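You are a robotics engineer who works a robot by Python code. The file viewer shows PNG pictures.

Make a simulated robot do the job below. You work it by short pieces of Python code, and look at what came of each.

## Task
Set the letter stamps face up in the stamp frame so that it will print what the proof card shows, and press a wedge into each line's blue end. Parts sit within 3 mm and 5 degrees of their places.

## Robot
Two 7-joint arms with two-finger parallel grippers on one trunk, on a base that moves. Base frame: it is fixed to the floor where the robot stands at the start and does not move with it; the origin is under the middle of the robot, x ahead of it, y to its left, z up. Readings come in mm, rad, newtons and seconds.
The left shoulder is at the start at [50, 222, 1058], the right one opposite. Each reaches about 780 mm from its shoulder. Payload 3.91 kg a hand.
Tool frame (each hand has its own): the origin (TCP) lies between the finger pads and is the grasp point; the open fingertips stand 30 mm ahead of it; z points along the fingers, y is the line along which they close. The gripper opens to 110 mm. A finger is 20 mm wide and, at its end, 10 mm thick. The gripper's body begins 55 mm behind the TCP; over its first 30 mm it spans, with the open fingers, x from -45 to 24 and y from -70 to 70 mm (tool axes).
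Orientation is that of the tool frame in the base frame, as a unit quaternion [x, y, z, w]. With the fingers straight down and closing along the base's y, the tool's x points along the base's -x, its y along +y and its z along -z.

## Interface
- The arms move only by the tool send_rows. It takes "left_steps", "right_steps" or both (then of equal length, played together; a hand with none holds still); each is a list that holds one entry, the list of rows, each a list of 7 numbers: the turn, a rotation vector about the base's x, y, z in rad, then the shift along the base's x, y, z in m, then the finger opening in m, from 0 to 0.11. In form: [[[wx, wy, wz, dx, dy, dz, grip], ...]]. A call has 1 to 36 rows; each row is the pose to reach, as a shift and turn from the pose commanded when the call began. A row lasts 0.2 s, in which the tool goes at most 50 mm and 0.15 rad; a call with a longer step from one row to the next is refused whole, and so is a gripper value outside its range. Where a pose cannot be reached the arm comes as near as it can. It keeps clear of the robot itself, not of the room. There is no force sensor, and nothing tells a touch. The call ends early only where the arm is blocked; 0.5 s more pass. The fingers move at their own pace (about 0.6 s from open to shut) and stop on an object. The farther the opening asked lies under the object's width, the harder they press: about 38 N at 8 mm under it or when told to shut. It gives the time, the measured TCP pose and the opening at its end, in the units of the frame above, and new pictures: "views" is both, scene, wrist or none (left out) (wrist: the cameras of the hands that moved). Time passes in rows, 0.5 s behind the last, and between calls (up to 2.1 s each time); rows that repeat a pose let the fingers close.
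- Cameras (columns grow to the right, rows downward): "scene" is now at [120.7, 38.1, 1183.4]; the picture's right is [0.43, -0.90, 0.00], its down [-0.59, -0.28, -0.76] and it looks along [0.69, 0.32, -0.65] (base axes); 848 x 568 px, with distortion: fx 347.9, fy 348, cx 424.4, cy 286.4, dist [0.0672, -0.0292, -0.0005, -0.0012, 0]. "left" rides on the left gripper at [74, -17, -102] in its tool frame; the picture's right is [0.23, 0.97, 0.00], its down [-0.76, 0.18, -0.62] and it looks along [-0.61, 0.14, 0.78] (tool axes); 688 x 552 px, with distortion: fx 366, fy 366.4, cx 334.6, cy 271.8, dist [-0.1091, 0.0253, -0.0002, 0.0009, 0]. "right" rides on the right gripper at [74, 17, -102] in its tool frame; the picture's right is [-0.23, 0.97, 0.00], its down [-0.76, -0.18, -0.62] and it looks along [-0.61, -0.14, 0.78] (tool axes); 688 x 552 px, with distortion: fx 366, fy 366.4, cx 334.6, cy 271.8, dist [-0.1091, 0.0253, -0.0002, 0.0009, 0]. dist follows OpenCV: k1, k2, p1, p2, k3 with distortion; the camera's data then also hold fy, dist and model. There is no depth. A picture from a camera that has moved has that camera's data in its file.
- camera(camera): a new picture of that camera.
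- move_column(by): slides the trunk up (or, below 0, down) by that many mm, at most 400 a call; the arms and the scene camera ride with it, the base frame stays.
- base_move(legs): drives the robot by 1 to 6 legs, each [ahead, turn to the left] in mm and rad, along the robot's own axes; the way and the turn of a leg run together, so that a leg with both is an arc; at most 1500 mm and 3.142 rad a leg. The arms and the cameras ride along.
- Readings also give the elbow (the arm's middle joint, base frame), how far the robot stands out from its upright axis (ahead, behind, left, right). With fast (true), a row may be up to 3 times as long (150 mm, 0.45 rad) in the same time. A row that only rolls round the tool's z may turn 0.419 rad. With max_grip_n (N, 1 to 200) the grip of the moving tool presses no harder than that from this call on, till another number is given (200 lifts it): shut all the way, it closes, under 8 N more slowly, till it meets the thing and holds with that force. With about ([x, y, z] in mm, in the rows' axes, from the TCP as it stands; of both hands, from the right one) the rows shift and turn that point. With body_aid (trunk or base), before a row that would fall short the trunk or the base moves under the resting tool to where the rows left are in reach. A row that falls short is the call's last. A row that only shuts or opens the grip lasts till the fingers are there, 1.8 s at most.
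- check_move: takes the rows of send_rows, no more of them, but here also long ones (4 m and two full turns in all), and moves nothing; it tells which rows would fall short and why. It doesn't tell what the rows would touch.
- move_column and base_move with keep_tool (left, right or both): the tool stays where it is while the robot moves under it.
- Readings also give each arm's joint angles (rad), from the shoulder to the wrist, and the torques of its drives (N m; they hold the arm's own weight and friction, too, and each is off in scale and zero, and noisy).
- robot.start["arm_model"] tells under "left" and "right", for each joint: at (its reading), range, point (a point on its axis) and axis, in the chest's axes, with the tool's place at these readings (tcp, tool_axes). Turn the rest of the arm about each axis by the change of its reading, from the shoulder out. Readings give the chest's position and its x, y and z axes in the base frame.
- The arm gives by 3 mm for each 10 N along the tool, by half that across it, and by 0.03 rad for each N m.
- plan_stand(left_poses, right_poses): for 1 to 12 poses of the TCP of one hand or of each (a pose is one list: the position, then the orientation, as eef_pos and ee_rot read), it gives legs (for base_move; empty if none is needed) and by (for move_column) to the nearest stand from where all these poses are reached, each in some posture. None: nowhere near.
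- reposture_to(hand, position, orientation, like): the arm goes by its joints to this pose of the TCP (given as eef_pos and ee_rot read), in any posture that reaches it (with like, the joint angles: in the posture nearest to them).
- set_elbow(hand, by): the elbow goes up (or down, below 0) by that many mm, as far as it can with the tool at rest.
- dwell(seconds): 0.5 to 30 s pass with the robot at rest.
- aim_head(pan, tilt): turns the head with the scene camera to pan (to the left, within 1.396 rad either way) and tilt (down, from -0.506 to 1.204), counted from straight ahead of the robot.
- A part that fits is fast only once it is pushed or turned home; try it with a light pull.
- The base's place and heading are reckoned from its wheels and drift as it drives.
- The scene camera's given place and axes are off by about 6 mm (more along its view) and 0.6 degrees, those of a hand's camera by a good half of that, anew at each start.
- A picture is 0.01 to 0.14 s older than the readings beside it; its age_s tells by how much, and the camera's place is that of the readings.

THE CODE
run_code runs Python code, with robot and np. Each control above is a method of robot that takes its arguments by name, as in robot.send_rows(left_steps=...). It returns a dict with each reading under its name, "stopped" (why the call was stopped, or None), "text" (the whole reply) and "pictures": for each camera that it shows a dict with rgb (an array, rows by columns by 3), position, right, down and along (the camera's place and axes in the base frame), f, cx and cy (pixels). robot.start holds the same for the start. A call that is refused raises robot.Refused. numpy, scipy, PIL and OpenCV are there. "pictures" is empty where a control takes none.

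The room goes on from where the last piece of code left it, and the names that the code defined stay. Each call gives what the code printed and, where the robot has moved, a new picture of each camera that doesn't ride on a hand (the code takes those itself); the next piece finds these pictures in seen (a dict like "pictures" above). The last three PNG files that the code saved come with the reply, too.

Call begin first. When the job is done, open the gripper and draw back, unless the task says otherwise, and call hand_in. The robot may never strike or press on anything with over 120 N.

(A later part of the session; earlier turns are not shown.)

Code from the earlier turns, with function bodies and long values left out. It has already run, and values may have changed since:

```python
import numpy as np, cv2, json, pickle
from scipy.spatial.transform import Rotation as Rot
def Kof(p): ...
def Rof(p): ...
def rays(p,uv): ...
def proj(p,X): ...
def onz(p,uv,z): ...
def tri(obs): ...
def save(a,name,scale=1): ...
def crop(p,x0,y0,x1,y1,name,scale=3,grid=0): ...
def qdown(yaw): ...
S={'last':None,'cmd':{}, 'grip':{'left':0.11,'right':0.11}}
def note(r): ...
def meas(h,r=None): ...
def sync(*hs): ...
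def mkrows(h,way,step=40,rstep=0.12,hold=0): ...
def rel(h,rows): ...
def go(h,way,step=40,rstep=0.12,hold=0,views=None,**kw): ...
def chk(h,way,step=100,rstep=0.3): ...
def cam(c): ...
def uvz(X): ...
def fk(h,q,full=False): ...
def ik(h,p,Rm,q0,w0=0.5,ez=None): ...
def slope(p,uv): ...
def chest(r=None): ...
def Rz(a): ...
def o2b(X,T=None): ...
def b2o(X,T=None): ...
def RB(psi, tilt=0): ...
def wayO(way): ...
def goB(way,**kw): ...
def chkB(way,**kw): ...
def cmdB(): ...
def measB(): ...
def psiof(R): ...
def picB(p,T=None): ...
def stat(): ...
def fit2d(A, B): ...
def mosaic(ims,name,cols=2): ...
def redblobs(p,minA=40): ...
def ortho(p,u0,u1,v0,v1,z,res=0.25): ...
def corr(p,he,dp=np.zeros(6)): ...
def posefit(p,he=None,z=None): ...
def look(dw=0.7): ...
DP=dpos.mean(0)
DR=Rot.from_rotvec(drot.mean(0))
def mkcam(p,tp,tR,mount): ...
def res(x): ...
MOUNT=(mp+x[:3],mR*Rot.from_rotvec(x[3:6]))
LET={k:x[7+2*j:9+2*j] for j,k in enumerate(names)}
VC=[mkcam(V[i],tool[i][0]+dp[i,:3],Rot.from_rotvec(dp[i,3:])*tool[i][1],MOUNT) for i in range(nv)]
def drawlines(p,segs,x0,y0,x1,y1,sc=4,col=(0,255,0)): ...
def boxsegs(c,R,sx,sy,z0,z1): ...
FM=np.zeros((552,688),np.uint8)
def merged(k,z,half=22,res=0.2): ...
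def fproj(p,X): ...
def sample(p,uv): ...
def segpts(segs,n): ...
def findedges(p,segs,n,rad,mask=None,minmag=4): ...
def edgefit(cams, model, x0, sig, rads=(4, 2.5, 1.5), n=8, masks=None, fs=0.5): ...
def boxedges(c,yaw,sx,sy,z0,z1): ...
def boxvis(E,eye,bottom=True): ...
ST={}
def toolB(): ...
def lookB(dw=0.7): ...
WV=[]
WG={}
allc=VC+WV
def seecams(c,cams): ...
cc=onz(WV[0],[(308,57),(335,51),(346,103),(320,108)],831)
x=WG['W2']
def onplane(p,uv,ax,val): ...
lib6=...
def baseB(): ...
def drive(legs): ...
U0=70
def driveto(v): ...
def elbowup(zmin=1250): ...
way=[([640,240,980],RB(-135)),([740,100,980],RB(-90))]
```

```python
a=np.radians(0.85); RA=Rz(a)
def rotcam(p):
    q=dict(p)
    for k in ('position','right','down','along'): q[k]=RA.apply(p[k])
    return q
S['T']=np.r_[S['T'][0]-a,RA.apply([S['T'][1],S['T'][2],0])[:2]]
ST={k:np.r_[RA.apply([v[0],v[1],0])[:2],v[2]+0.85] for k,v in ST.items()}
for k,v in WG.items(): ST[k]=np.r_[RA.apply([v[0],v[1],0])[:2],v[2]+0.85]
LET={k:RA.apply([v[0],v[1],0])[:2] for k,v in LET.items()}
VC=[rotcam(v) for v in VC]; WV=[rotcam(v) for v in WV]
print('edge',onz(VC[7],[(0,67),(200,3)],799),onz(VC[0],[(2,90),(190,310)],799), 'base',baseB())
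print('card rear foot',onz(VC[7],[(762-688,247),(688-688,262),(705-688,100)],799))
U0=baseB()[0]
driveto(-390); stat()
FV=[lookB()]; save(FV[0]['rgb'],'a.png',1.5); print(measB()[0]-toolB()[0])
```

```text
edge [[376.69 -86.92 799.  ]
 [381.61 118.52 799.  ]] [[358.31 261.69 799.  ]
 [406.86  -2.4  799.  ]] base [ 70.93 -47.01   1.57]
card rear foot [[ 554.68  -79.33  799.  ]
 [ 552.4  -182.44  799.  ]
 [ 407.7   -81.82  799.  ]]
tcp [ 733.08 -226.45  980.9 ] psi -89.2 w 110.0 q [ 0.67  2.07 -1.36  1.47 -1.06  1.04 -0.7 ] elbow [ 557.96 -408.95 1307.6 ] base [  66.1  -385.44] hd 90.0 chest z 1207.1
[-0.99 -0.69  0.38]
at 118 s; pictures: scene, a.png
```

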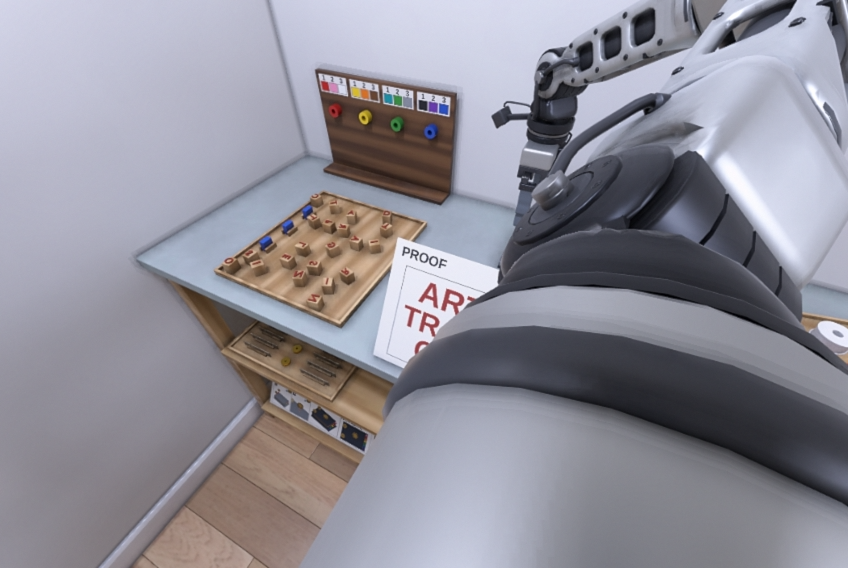

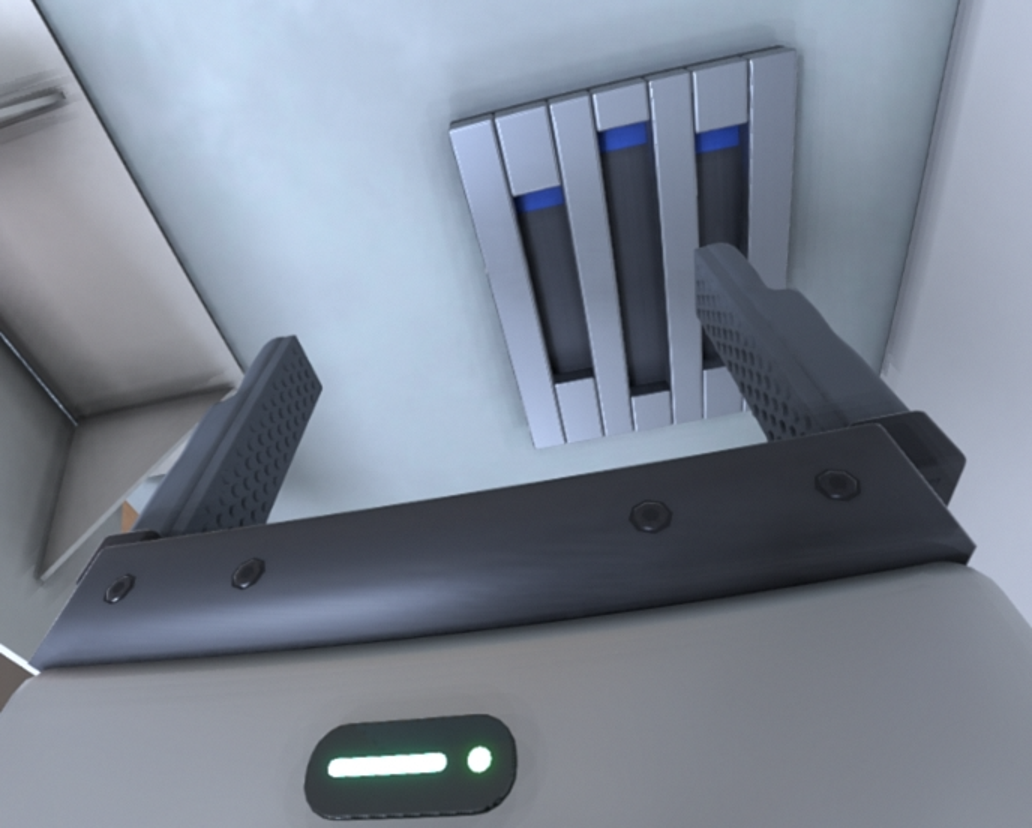

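```python
def column(by):
    r=note(robot.move_column(by=float(by)))
    for h in ('left','right'):
        p,R=S['cmd'][h]; S['cmd'][h]=(p+[0,0,by],R)
    return r
goB([([750,-260,1030],-90)]); column(-70); stat(); print(measB()[0]-toolB()[0])
FV=[]
for p,R in [([785,-270,950],RB(-90)),([785,-300,900],RB(-90)),([790,-300,960],RB(-90,20)),([770,-310,930],RB(-45)),([770,-320,950],RB(0,5)),([785,-340,930],RB(45)),([790,-350,930],RB(70))]:
    t=chkB([(p,R)])
    if not t.startswith('every'): print(p,t); continue
    goB([(p,R)]); FV.append(lookB()); stat(); print(measB()[0]-toolB()[0])
    if S['last']['right_elbow'][2]<1170: elbowup(1190)
mosaic([v['rgb'][:380] for v in FV],'a.png',2)
```

```text
tcp [ 750.3 -259.5  962.3] psi -90.2 w 110.0 q [ 0.7   2.17 -1.34  1.43 -1.    1.16 -0.81] elbow [ 545.23 -430.76 1257.5 ] base [  66.1  -388.67] hd 90.1 chest z 1137.0
[-0.36  0.29  1.48]
tcp [ 784.66 -269.54  950.8 ] psi -90.2 w 110.0 q [ 0.72  2.08 -1.38  1.23 -0.98  1.19 -0.92] elbow [ 554.97 -418.81 1237.8 ] base [  66.1  -388.67] hd 90.1 chest z 1137.0
[-1.    0.25 -0.02]
tcp [ 783.47 -297.85  901.2 ] psi -90.2 w 110.0 q [ 0.79  2.06 -1.59  1.24 -0.93  1.05 -0.99] elbow [ 559.2  -421.82 1223.3 ] base [  66.1  -388.67] hd 90.1 chest z 1137.0
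[-2.18  1.94  0.38]
tcp [ 788.9  -297.45  959.5 ] psi -90.2 w 110.0 q [ 1.02  2.22 -1.61  1.23 -0.73  1.1  -1.21] elbow [ 534.81 -479.59 1221.8 ] base [  66.1  -388.67] hd 90.1 chest z 1137.0
[-1.76  2.34 -1.32]
tcp [ 771.28 -310.33  931.7 ] psi -45.4 w 110.0 q [ 0.91  2.17 -1.55  1.34 -1.06  1.16 -1.71] elbow [ 543.54 -453.29 1228.6 ] base [  66.1  -388.67] hd 90.1 chest z 1134.5
[ 0.62 -0.54  0.88]
tcp [ 770.34 -318.91  949.8 ] psi -0.2 w 110.0 q [ 1.01  2.15 -1.52  1.23 -1.08  1.36 -2.56] elbow [ 548.31 -459.06 1213.4 ] base [  66.1  -388.67] hd 90.1 chest z 1134.5
[-0.32  0.88 -1.02]
[785, -340, 930] right hand would fall short: row 3 (row 3: joint 7 at its end (1 is at the shoulder); short by 11.0 mm and 0.279 rad; another posture of the arm reaches the last pose; with body_aid the robot looks for a place from which the rows are in reach)
[790, -350, 930] right hand would fall short: row 3, 4, 5 (row 3: joint 7 at its end (1 is at the shoulder); short by 8.0 mm and 0.227 rad; another posture of the arm reaches the last pose; with body_aid the robot looks for a place from which the rows are in reach)
at 130 s; pictures: scene, a.png
```

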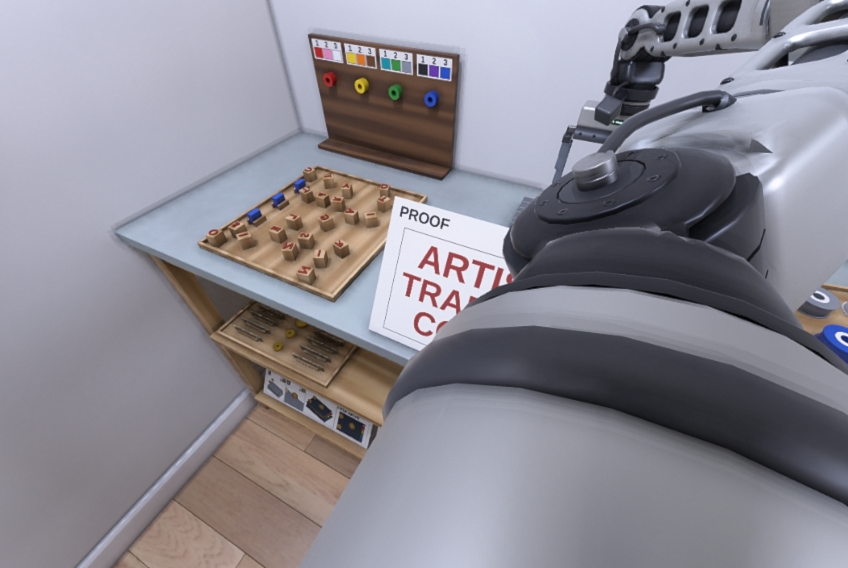

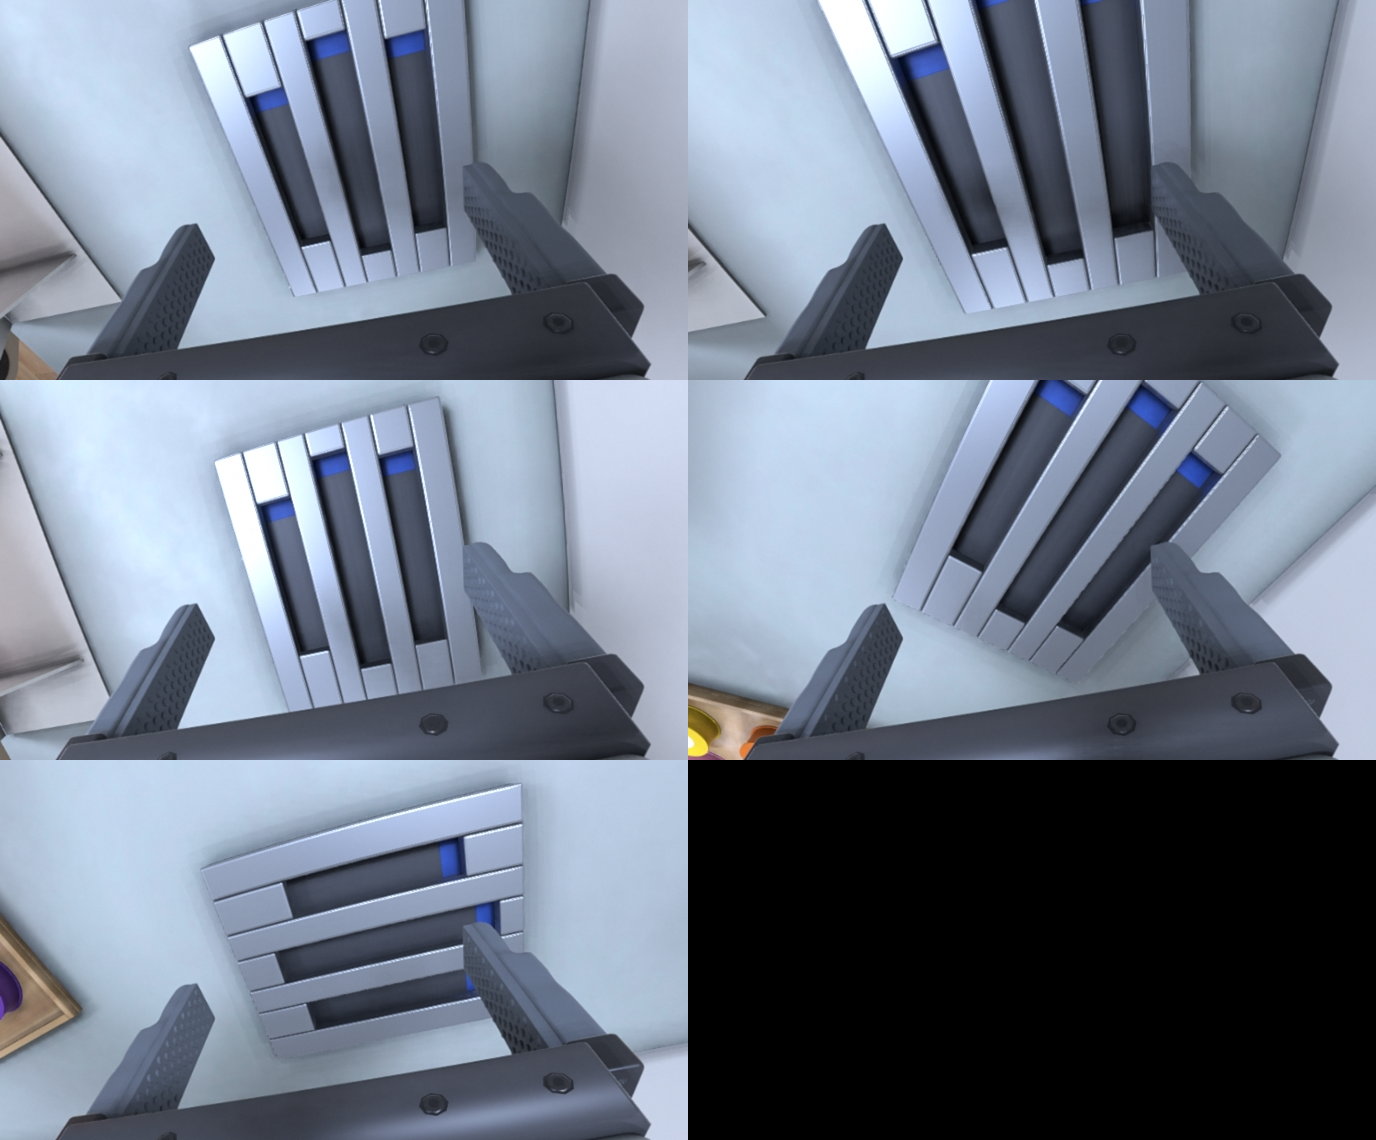

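```python
def gridit(a,u1,v1,res,step=10):
    a=a.copy()
    for k in range(0,a.shape[0],int(step/res)*2): cv2.line(a,(0,k),(8,k),(255,255,0),1); cv2.putText(a,'%g'%(u1-k*res),(10,k+4),0,0.4,(255,255,0),1)
    for k in range(0,a.shape[1],int(step/res)*2): cv2.line(a,(k,0),(k,8),(255,255,0),1); cv2.putText(a,'%g'%(v1-k*res),(k-14,20),0,0.4,(255,255,0),1)
    return a
print(tri([(FV[0],(246,97)),(FV[2],(257,505-380)),(FV[4],(464,836-760))]))
print(tri([(FV[0],(302,247)),(FV[2],(300,656-380)),(FV[4],(286,881-760))]))
save(gridit(ortho(FV[0],700,890,-420,-190,820,0.2),890,-190,0.2),'a.png')
save(gridit(ortho(FV[4],700,890,-420,-190,820,0.2),890,-190,0.2),'b.png')
```

```text
(array([ 741.11, -233.62,  818.62]), array([0.48, 0.81, 1.  ]))
(array([ 744.29, -346.6 ,  820.06]), array([0.94, 1.57, 2.44]))
at 130 s; pictures: a.png, b.png
```

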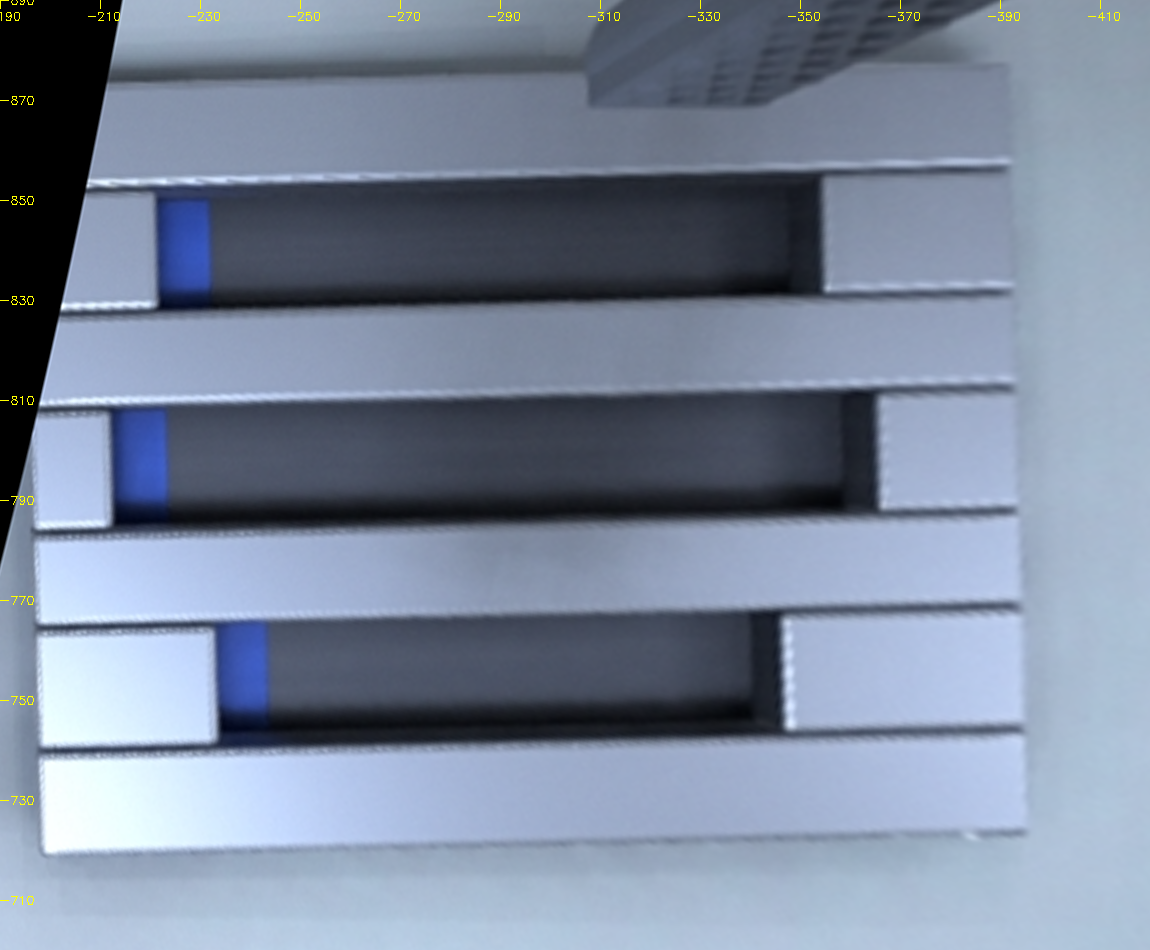

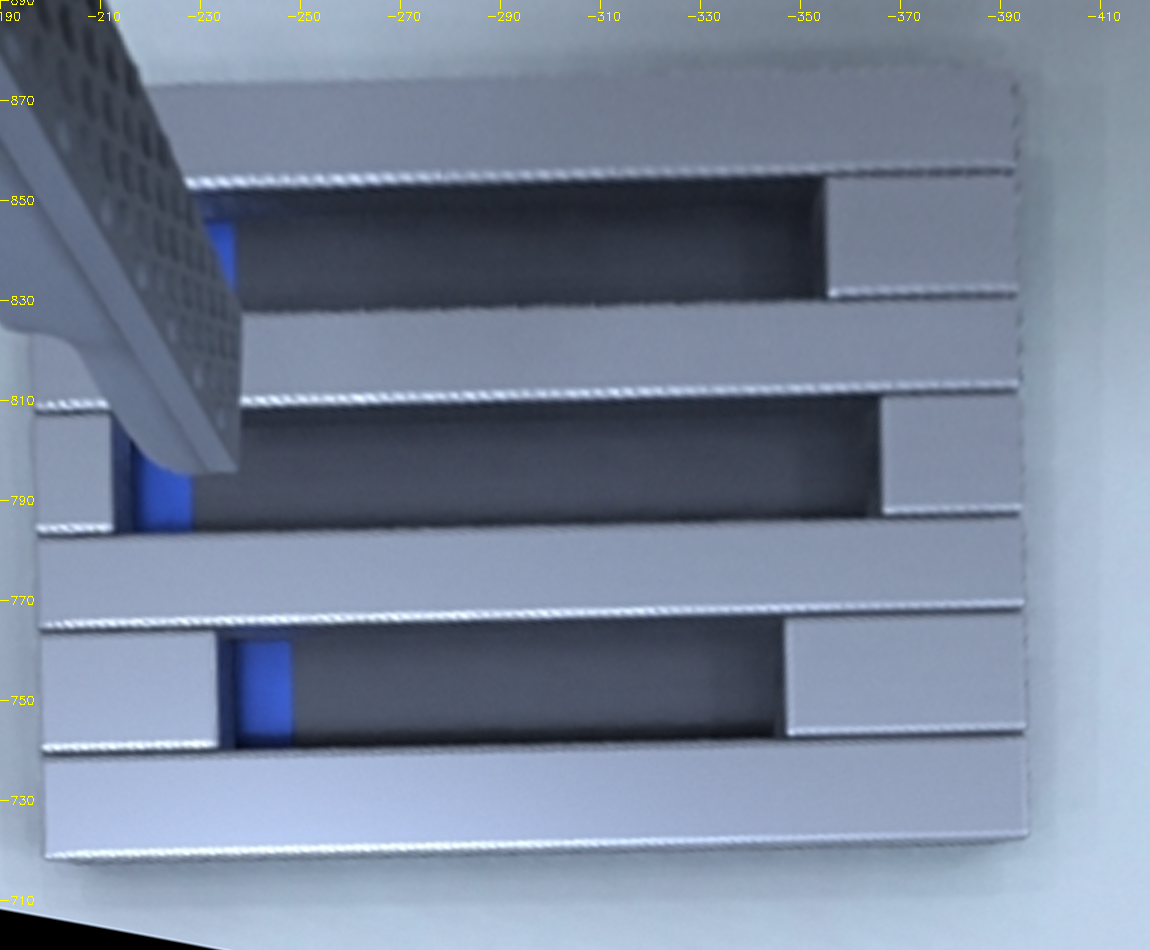

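```python
NL=[6,7,5]  # far, middle, near
def f2b(F,P):
    P=np.asarray(P,float); c,s_=np.cos(np.radians(F[2])),np.sin(np.radians(F[2]))
    return np.stack([F[0]+c*P[...,0]-s_*P[...,1],F[1]+s_*P[...,0]+c*P[...,1],F[3]+P[...,2]],-1)
def b2f(F,P):
    P=np.asarray(P,float)-[F[0],F[1],F[3]]; c,s_=np.cos(np.radians(F[2])),np.sin(np.radians(F[2]))
    return np.stack([c*P[...,0]+s_*P[...,1],-s_*P[...,0]+c*P[...,1],P[...,2]],-1)
def framesegs(G):
    w,pitch,ex,sp,dep,bw,oa,ob=G; out=[]
    for k,n in enumerate(NL):
        a=(1-k)*pitch; h=(n*sp+ex)/2
        for sg in (1,-1):
            out+=[[(a+sg*w/2,-h,0),(a+sg*w/2,0,0)],[(a+sg*w/2,0,0),(a+sg*w/2,h,0)],[(a-w/2,sg*h,0),(a+w/2,sg*h,0)]]
        out.append([(a-w/4,h-bw,-dep),(a+w/4,h-bw,-dep)])
    for sg in (1,-1): out+=[[(sg*oa,-ob,0),(sg*oa,ob,0)],[(-oa,sg*ob,0),(oa,sg*ob,0)]]
    return np.array(out,float)
G0=[24.8,43,13,20,12,12,77,98]
def model(x,i):
    d=x[12+6*i:18+6*i]; P=f2b(x[:4],framesegs(x[4:12])); o=FV[i]['tp']
    return Rot.from_rotvec(np.radians(d[3:])).apply((P-o).reshape(-1,3)).reshape(P.shape)+o+d[:3]
x,info=edgefit(FV,model,[798.5,-294.5,1.3,819.5]+G0+[0]*30,[3,3,1,3,1,1,2,.5,4,2,2,2]+[.6,.6,.6,.1,.1,.1]*5,rads=(4,3,2,1.5),masks=[FM]*5)
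print(x[:12],info); print(x[12:].reshape(-1,6))
FR=x[:4].copy(); GF=x[4:12].copy()
save(drawlines(FV[1],model(x,1),150,0,520,320,3),'a.png')
save(drawlines(FV[3],model(x,3),200,0,600,310,3),'b.png')
```

```text
[ 798.44 -296.09    1.33  816.19   25.88   44.5    23.1    19.66   12.49   11.32   78.44  100.61] {'n': 653, 'of': 1000, 'med': 0.15161104251665847, 'inl': 0.9479326186830015}
[[-0.22  1.57 -0.02 -0.24  0.03 -0.05]
 [ 0.63 -0.08  0.78 -0.04  0.17 -0.03]
 [-0.1  -0.84  0.41 -0.13 -0.05  0.06]
 [ 0.19  0.98 -1.11 -0.07 -0.02  0.06]
 [-0.36 -0.59 -1.82  0.01 -0.59 -0.03]]
at 130 s; pictures: a.png, b.png
```

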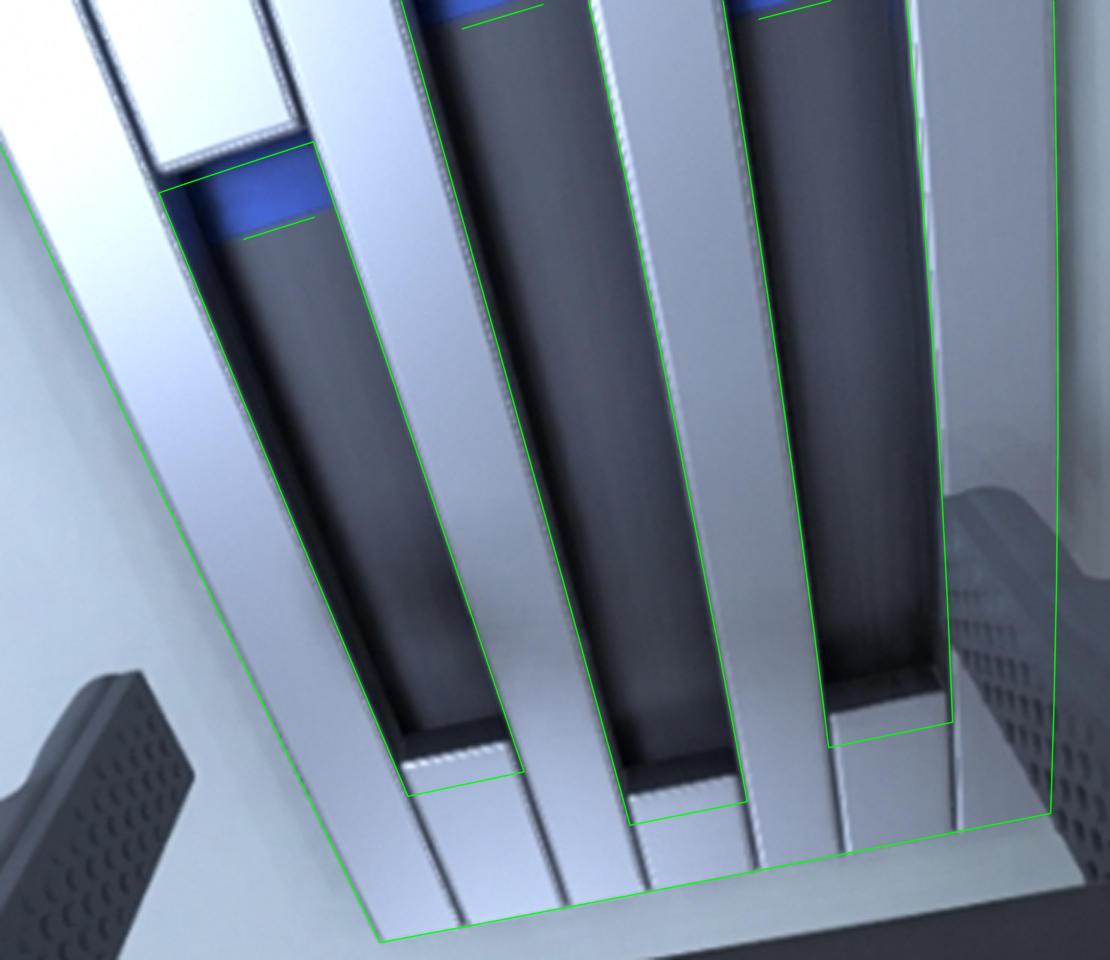

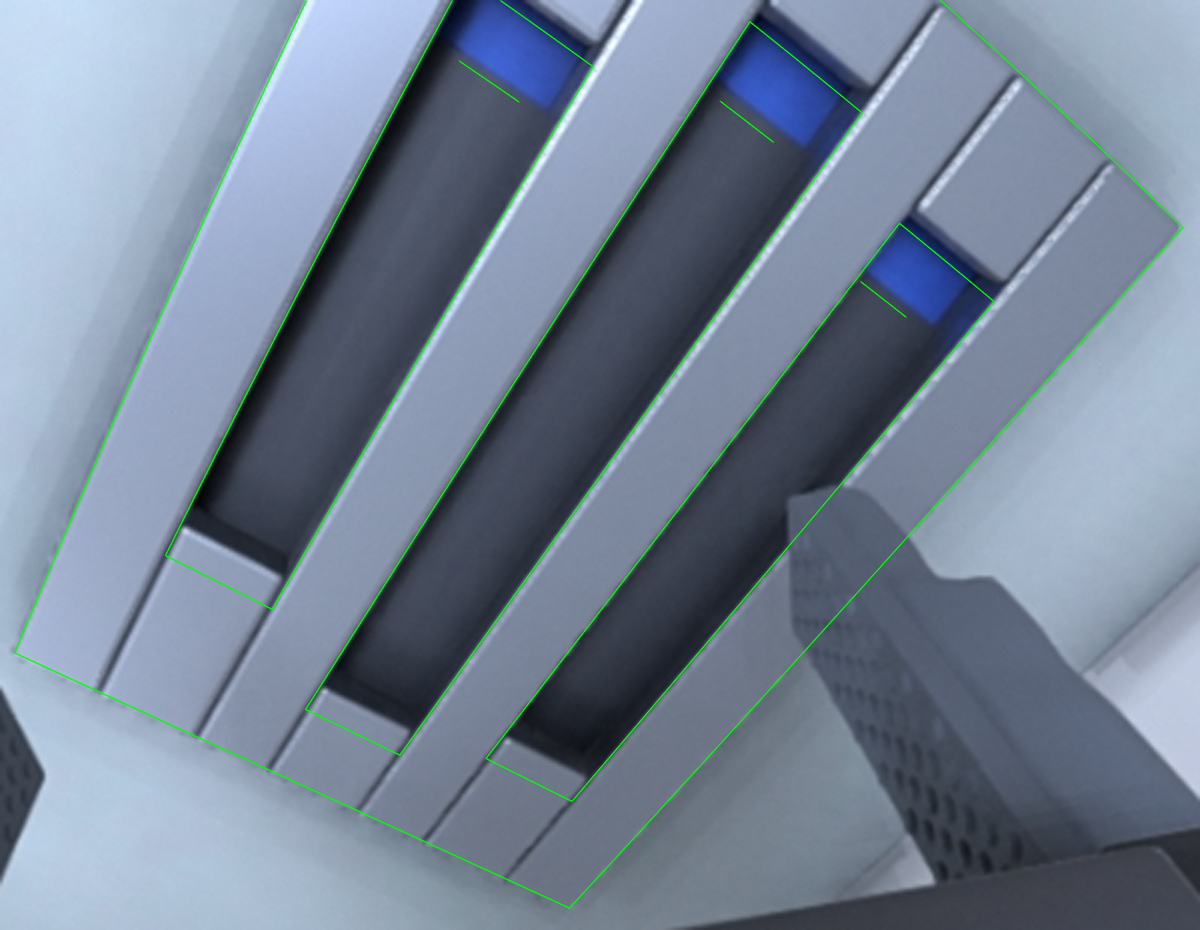

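```python
def framesegs(G):
    w,pitch,ex,sp,dep,bw,oa,ob,off=G; out=[]
    for k,n in enumerate(NL):
        a=(1-k)*pitch; h=(n*sp+ex)/2
        for sg in (1,-1):
            out+=[[(a+sg*w/2,-h,0),(a+sg*w/2,0,0)],[(a+sg*w/2,0,0),(a+sg*w/2,h,0)],[(a-w/2,sg*h,0),(a+w/2,sg*h,0)]]
        out.append([(a-w/4,h-bw,-dep),(a+w/4,h-bw,-dep)])
    for sg in (1,-1): out+=[[(sg*oa,-ob+off,0),(sg*oa,ob+off,0)],[(-oa,sg*ob+off,0),(oa,sg*ob+off,0)]]
    return np.array(out,float)
G0=[24.8,43.5,13,20,12,12,77,98,-6]
def model(x,i):
    d=x[13+6*i:19+6*i]; P=f2b(x[:4],framesegs(x[4:13])); o=FV[i]['tp']
    return Rot.from_rotvec(np.radians(d[3:])).apply((P-o).reshape(-1,3)).reshape(P.shape)+o+d[:3]
x,info=edgefit(FV,model,[798.5,-289,1.3,819.5]+G0+[0]*30,[3,3,1,3,1,1,2,.5,4,2,2,2,2]+[.15,.15,.15,.02,.02,.02]*5,rads=(4,3,2,1.5),masks=[FM]*5)
print(x[:13],info); print(x[13:].reshape(-1,6))
FR=x[:4].copy(); GF=x[4:13].copy()
save(drawlines(FV[1],model(x,1),150,0,520,320,3),'a.png')
save(drawlines(FV[3],model(x,3),200,0,600,310,3),'b.png')
```

```text
[ 798.24 -289.57    1.32  818.38   25.61   44.07   13.41   20.22   11.36   12.65   77.47   98.98   -6.61] {'n': 881, 'of': 1000, 'med': 0.1378708567861876, 'inl': 0.9591373439273553}
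[[-0.14 -0.02 -0.22  0.02  0.   -0.02]
 [ 0.51 -0.67  0.13  0.01  0.   -0.  ]
 [ 0.12 -0.1   0.56 -0.   -0.01  0.02]
 [ 0.04  0.72 -0.13 -0.02  0.3   0.07]
 [-0.23  0.41  0.03  0.    0.01 -0.02]]
at 130 s; pictures: a.png, b.png
```

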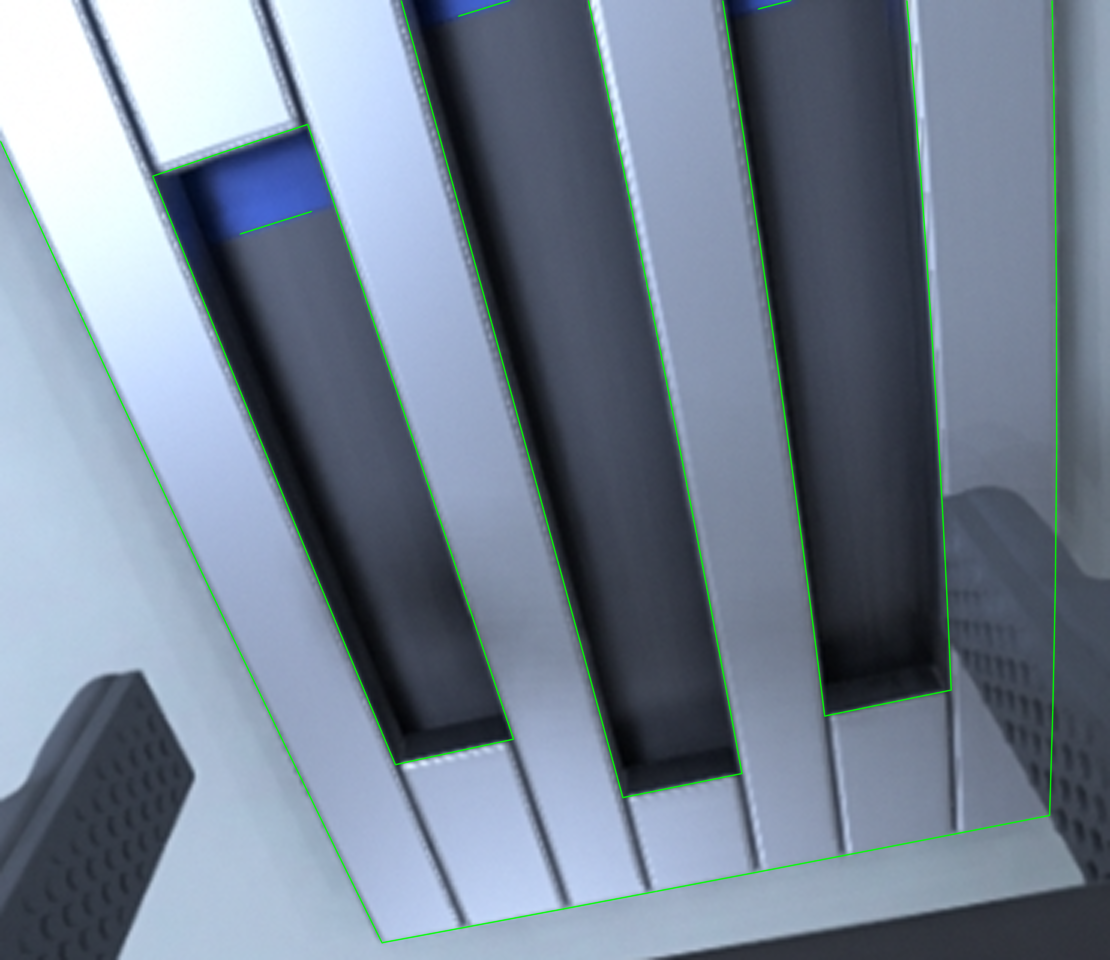

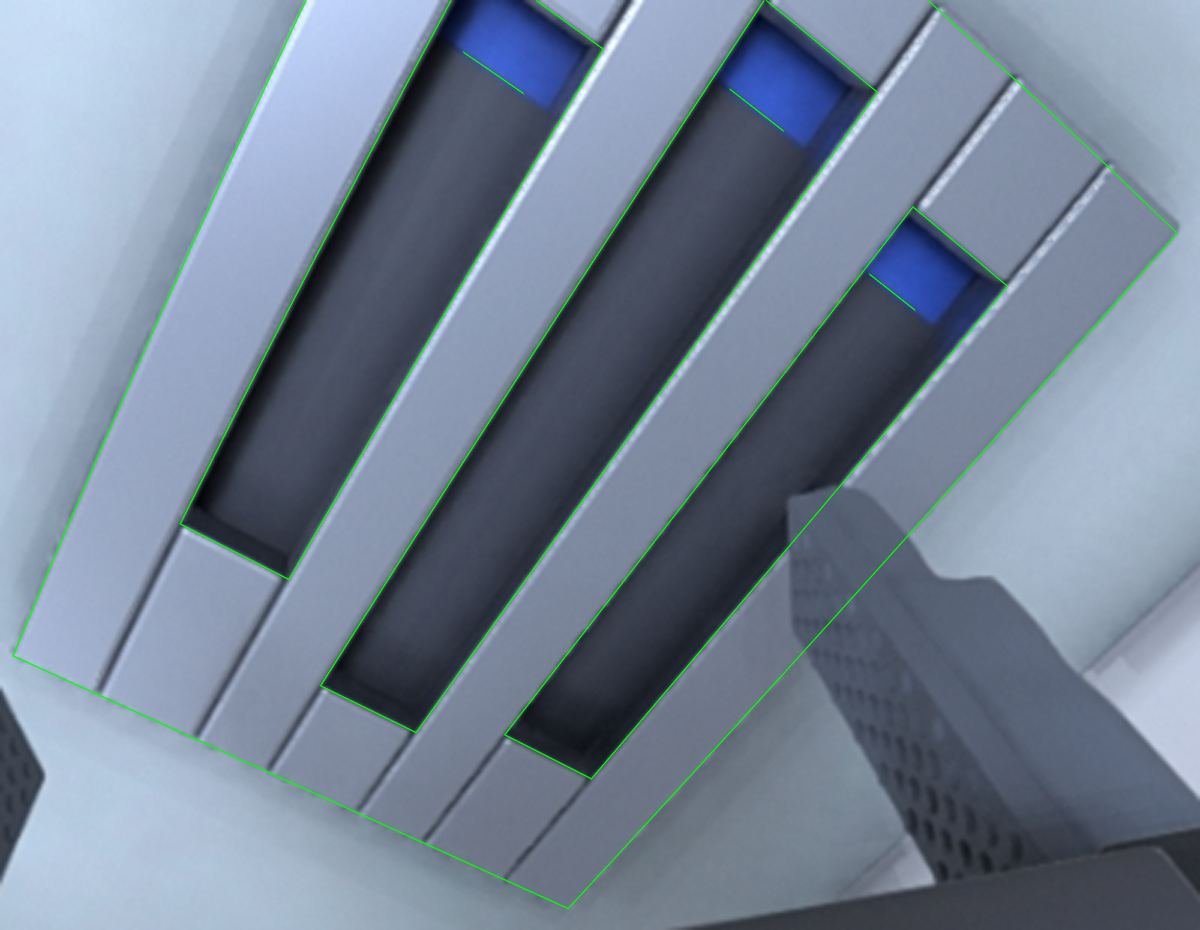

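```python
lib7=r'''
SD,SW,SH=23.2,19.3,25.0   # apparent stamp depth (letter's up), width, height
ZT=831.1
PLACED={}   # (line,idx) -> (name, a, b) in frame coordinates
BODY=np.zeros((552,688),np.uint8)
cv2.fillPoly(BODY,[np.array([(0,375),(60,352),(183,340),(510,286),(600,268),(688,268),(688,552),(0,552)])],1)
def hull(m,p,P,pad=3):
    uv=fproj(p,np.asarray(P).reshape(-1,3)); h=cv2.convexHull(np.clip(uv,-2000,3000).astype(np.int32))
    cv2.fillConvexPoly(m,h,1)
    if pad: cv2.polylines(m,[h],True,1,2*pad)
def tbox(p,x,y,z): return p['tp']+p['tR'].apply([[a,b,c] for a in x for b in y for c in z])
def gripmask(p,w=None,pad=3):
    w=S['last']['right_width'] if w is None else w; m=BODY.copy()
    for sg in (1,-1):
        hull(m,p,tbox(p,(-10,10),(sg*w/2,sg*(w/2+10)),(0,30)),pad); hull(m,p,tbox(p,(-11,11),(sg*w/2,sg*(w/2+19)),(-55,2)),pad)
    return m
def placedmask(m,p,skip=None):
    for key,(nm,a,b) in PLACED.items():
        if key==skip: continue
        E=boxedges((a,b),0,24,12 if nm[0]=='W' else 20,-11,15); hull(m,p,f2b(FR,E),3)
    return m
def applyT(D):
    # D: (angle, tu, tv) as from fit2d, mapping present bench coordinates to corrected ones
    T=S['T']; t=Rz(-D[0]).apply([T[1],T[2],0])[:2]+D[1:]; S['T']=np.r_[T[0]+D[0],t]
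def recam(p): return mkcam(p,*toolB(),MOUNT)
def framefit(p,mask,F0=None,coarse=0,near=None):
    F0=np.array(FR if F0 is None else F0,float); sg=framesegs(GF)
    if coarse:
        g=cv2.GaussianBlur(p['rgb'].astype(np.float32),(0,0),1.5).mean(-1); gx=cv2.Sobel(g,cv2.CV_32F,1,0)/8; gy=cv2.Sobel(g,cv2.CV_32F,0,1)/8
        X,d=segpts(sg,10); uv=fproj(p,f2b(F0,X)); tg=fproj(p,f2b(F0,X+d[:,None]*0.01))-uv; tg/=np.linalg.norm(tg,axis=-1)[...,None]
        best=[]
        for yw in np.arange(-2.4,2.5,0.8):
            for du in np.arange(-coarse,coarse+.1,1.5):
                for dv in np.arange(-coarse,coarse+.1,1.5):
                    q=fproj(p,f2b(F0+[du,dv,yw,0],X)); xi=np.clip(q[...,0]+.5,0,687).astype(int); yi=np.clip(q[...,1]+.5,0,551).astype(int)
                    v=np.minimum(np.abs(-gx[yi,xi]*tg[...,1]+gy[yi,xi]*tg[...,0]),15)*(mask[yi,xi]==0)*(yi>0)*(xi>0)*(xi<687)
                    best.append((v.sum(),du,dv,yw))
        b=max(best); F0=F0+[b[1],b[2],b[3],0]
    return edgefit([p],lambda x,i:f2b(x,sg),F0,[3,3,1,2],rads=(4,2.5,1.5) if coarse else (3,2,1.5),n=10,masks=[mask])
def regframe(F):
    P=np.array([[50,0,0],[-50,0,0],[0,70,0],[0,-70,0]],float); applyT(fit2d(f2b(F,P),f2b(FR,P)))
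def regtray(p,tol=16):
    LP=np.array([LET[k] for k in LET if k not in GONE]); m=gripmask(p,pad=4)
    C=[onz(p,b,832.5).mean(0)[:2] for b in redblobs(p,45) if not m[b[:,1],b[:,0]].any()]
    for k in ('W1','W2','W3'):
        if k not in GONE: LP=np.vstack([LP,ST[k][:2]])
    C=np.array(C); best=(0,)
    for c in C:
        for l_ in LP:
            t=l_-c
            if np.linalg.norm(t)>tol: continue
            d=np.linalg.norm((C+t)[:,None]-LP,axis=-1).min(1); sc=np.exp(-(d/3)**2).sum()
            if sc>best[0]: best=(sc,t)
    if not best[0]: return None
    d=np.linalg.norm((C+best[1])[:,None]-LP,axis=-1); ok=d.min(1)<5; A=C[ok];B=LP[d.argmin(1)[ok]]
    for it in range(2):
        D=fit2d(A,B) if len(A)>=3 and np.ptp(A,axis=0).max()>80 else np.r_[0,(B-A).mean(0)]
        e=np.linalg.norm(o2b(np.c_[A,0*A[:,0]],D)[:,:2]-B,axis=1); ok=e<max(0.8,2*np.median(e)); A=A[ok];B=B[ok]
    return D,len(A),(B-A).mean(0),float(np.median(e))
GONE=set()
def stampfit(p,k,x0=None):
    x0=ST[k] if x0 is None else x0; m=gripmask(p); wd=k[0]=='W'
    dims=(23.7,11.8,816,831.6) if wd else (SD,SW,ZT-SH,ZT)
    for j,v in ST.items():
        if j!=k and j not in GONE and np.linalg.norm(v[:2]-p['position'][:2])<np.linalg.norm(x0[:2]-p['position'][:2]) and np.linalg.norm(v[:2]-x0[:2])<70: hull(m,p,boxedges(v[:2],v[2],24,12 if j[0]=='W' else 20,806,832),2)
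    vis=boxvis(boxedges(x0[:2],x0[2],*dims),p['position'],False)
    f=lambda x,i: boxedges(x[:2],x[2],*dims)[vis]
    x,info=edgefit([p],f,x0,[2,2,2],rads=(4,2.5,1.5),n=10,masks=[m])
    return x,info,f(x,0)
def view(p,segs,half=70,sc=4,c=None):
    c=(fproj(p,np.asarray(segs).reshape(-1,3)).mean(0) if c is None else np.array(c)).astype(int); x0=int(np.clip(c[0]-half,0,688-2*half)); y0=int(np.clip(c[1]-half,0,552-2*half))
    return drawlines(p,segs,x0,y0,x0+2*half,y0+2*half,sc)
'''
open('lib7.py','w').write(lib7); exec(lib7)
for p in FV: print(framefit(p,gripmask(p,110),FR+[5,-7,1,0],coarse=12))
print(regtray(VC[4]),regtray(VC[2]))
# finger clearance to the neighbours at each pick
from shapely.geometry import Polygon
```

```text
(array([ 798.07, -289.57,    1.28,  818.04]), {'n': 240, 'of': 250, 'med': 0.14788305124007284, 'inl': 0.9458333333333333})
(array([ 798.76, -290.22,    1.34,  818.5 ]), {'n': 184, 'of': 250, 'med': 0.2617457976149211, 'inl': 0.9293478260869565})
(array([ 798.38, -289.68,    1.38,  818.97]), {'n': 237, 'of': 250, 'med': 0.12689423793058574, 'inl': 0.9704641350210971})
(array([ 797.69, -288.86,    1.42,  818.  ]), {'n': 227, 'of': 250, 'med': 0.17223547493102415, 'inl': 0.986784140969163})
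(array([ 798.  , -289.16,    1.27,  818.4 ]), {'n': 209, 'of': 250, 'med': 0.09681254602018126, 'inl': 0.9760765550239234})
(array([-0.  ,  0.16, -0.36]), 15, array([0.03, 0.11]), 0.23497094615404007) (array([ 0.  , -0.01,  0.12]), 10, array([ 0.03, -0.05]), 0.16119407001841088)
Traceback (most recent call last):
  File "code33", line 79, in <module>
    from shapely.geometry import Polygon
ModuleNotFoundError: No module named 'shapely'
at 130 s; pictures: none, as the robot has not moved
```

```python
def rimsegs(x):
    u0,u1,v0,v1,z,t=x; out=[]
    for o in (0,t):
        c=[(u0+o,v0+o),(u1-o,v0+o),(u1-o,v1-o),(u0+o,v1-o)]
        for i in range(4):
            a=np.r_[c[i],z];b=np.r_[c[(i+1)%4],z]
            out+=[[a+(b-a)*j/4,a+(b-a)*(j+1)/4] for j in range(4)]
    return np.array(out)
print(onz(VC[7],[(783-688,101),(1160-688,3)],818),onz(VC[10],[(136,952-760),(414,1026-760)],818))
cams=VC+WV
x,info=edgefit(cams,lambda x,i:rimsegs(x),[437,779,16,325,818,5],[3,3,3,3,3,1],rads=(5,3,2,1.5),n=4,masks=[FM]*len(cams)); print(x,info); RIM=x
save(drawlines(WV[0],rimsegs(x),300,100,480,320,5),'a.png')
def rectpts(c,yaw,sx,sy,n=12):
    E=boxedges(c,yaw,sx,sy,0,0)[:4]; return np.concatenate([np.linspace(a,b,n) for a,b in E])[:,:2]
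for k,v in ST.items():
    if k in 'ELP': continue
    up=np.array([np.cos(np.radians(v[2])),np.sin(np.radians(v[2]))]); xo=np.array([-up[1],up[0]])*(5 if k[0]=='W' else 2)
    F=np.vstack([rectpts(v[:2]+xo+sg*up*23,v[2],10,20) for sg in (1,-1)])
    d={j:np.linalg.norm(F[:,None]-rectpts(w[:2],w[2],24,12 if j[0]=='W' else 20),axis=-1).min() for j,w in ST.items() if j!=k}
    j=min(d,key=d.get); rim=min(F[:,0].min()-RIM[0]-RIM[5],RIM[1]-RIM[5]-F[:,0].max(),F[:,1].min()-RIM[2]-RIM[5],RIM[3]-RIM[5]-F[:,1].max())
    print(k,v,'nearest',j,round(d[j],1),'rim',round(rim,1))
```

```text
[[435.75  12.48 818.  ]
 [436.33 324.31 818.  ]] [[781.49  11.62 818.  ]
 [782.12 324.17 818.  ]]
[436.03 783.16  13.51 325.69 813.62   5.27] {'n': 643, 'of': 1792, 'med': 0.37402860746946937, 'inl': 0.6982892690513219}
O [453.62 297.12   5.4 ] nearest S1 1.6 rim -16.7
I1 [473.58 242.83 -31.89] nearest E 14.4 rim 4.3
S1 [490.21 279.51  -1.57] nearest O 0.3 rim 20.7
N2 [448.8   76.   -79.11] nearest I2 25.7 rim -5.6
N1 [486.55 145.39  24.62] nearest S2 0.3 rim 14.8
I2 [495.94  82.42  28.48] nearest N2 7.2 rim 24.3
S2 [525.76 140.59 -71.94] nearest N1 15.8 rim 68.2
R2 [ 536.47   65.95 -104.74] nearest I2 22.9 rim 17.0
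G [590.87 143.31 -20.4 ] nearest A1 9.7 rim 107.3
T1 [ 655.9   247.01 -104.29] nearest P 2.2 rim 44.3
A1 [633.41 109.85 -86.58] nearest I3 0.3 rim 62.6
R1 [659.59 163.01 -73.1 ] nearest P 0.3 rim 98.7
I3 [643.1   67.68 -48.91] nearest A1 1.3 rim 22.5
C [732.52 300.74  -6.94] nearest W3 13.6 rim 4.4
A2 [714.   177.8   21.73] nearest R1 17.5 rim 34.9
T3 [729.02 241.79 -46.84] nearest C 21.8 rim 21.0
D [ 751.05  100.3  -161.08] nearest T2 7.3 rim -3.5
T2 [706.06  74.93 166.12] nearest D 13.5 rim 37.8
W1 [539.84 284.46   0.51] nearest S1 9.4 rim 20.7
W2 [609.68 284.49   0.19] nearest T1 21.7 rim 20.8
W3 [679.42 284.54   0.65] nearest C 12.1 rim 20.6
at 130 s; pictures: a.png
```

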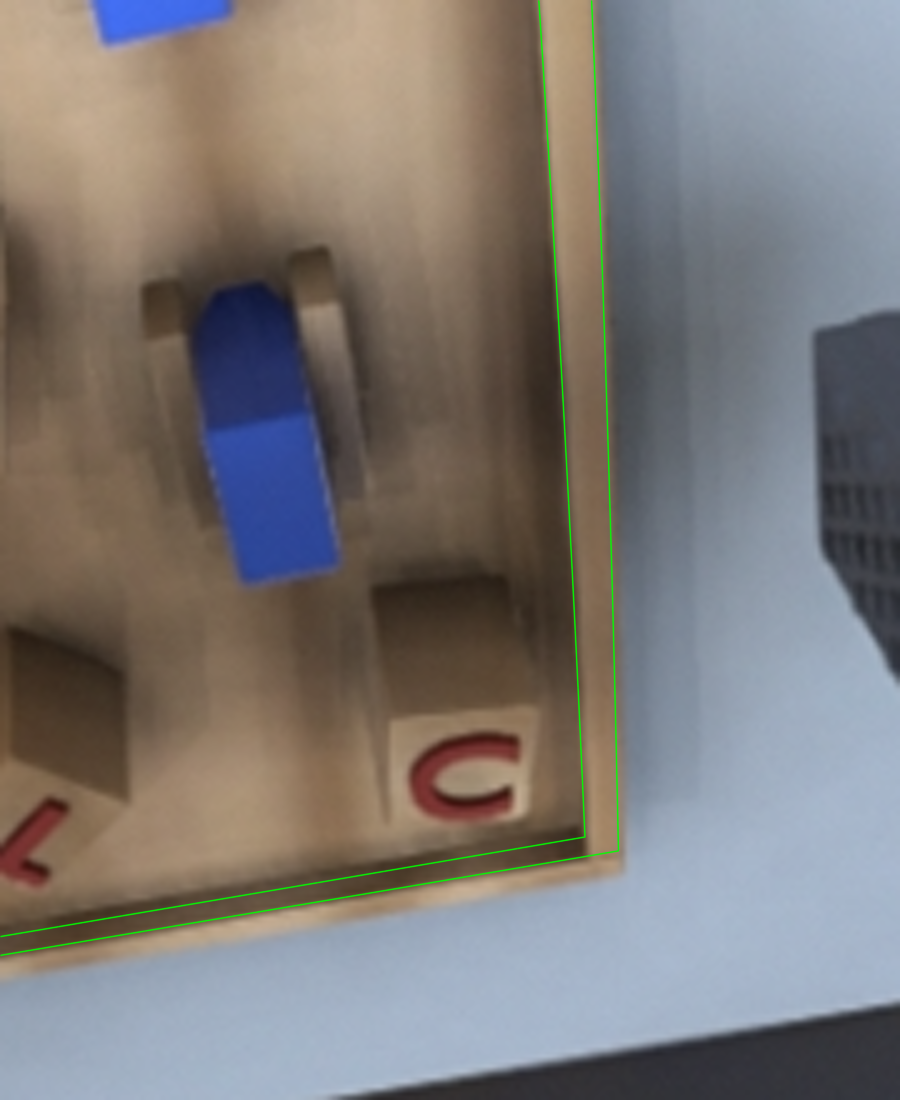

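```python
x,info=edgefit(cams,lambda x,i:rimsegs(x),[436,782,12,324.3,818,5],[3,3,3,3,3,1],rads=(2,1.5,1.5),n=4,masks=[FM]*len(cams)); print(x,info); RIM=x
def upright(p,c,yaw,z=832.5,half=14,res=0.1):
    a=np.arange(half,-half,-res); A,B=np.meshgrid(a,a,indexing='ij'); X=f2b([c[0],c[1],yaw,z],np.stack([A,B,0*A],-1)); uv=fproj(p,X).astype(np.float32)
    return cv2.remap(p['rgb'],uv[...,0],uv[...,1],cv2.INTER_CUBIC)
ims=[]
for k in ['S1','S2','N1','O']:
    cs=sorted(seecams(np.r_[ST[k][:2],832],VC+WV),key=lambda v:np.linalg.norm(v['position']-np.r_[ST[k][:2],832])/abs(rays(v,proj(v,[np.r_[ST[k][:2],832]]))[0][2])**2)[:2]
    for v in cs:
        a=upright(v,ST[k],ST[k][2]); ims+=[a,a[::-1,::-1].copy()]
mosaic(ims,'a.png',4)
```

```text
[430.86 782.95   8.25 325.67 813.96   5.43] {'n': 669, 'of': 1792, 'med': 0.32042179707451146, 'inl': 0.8340807174887892}
at 130 s; pictures: a.png
```

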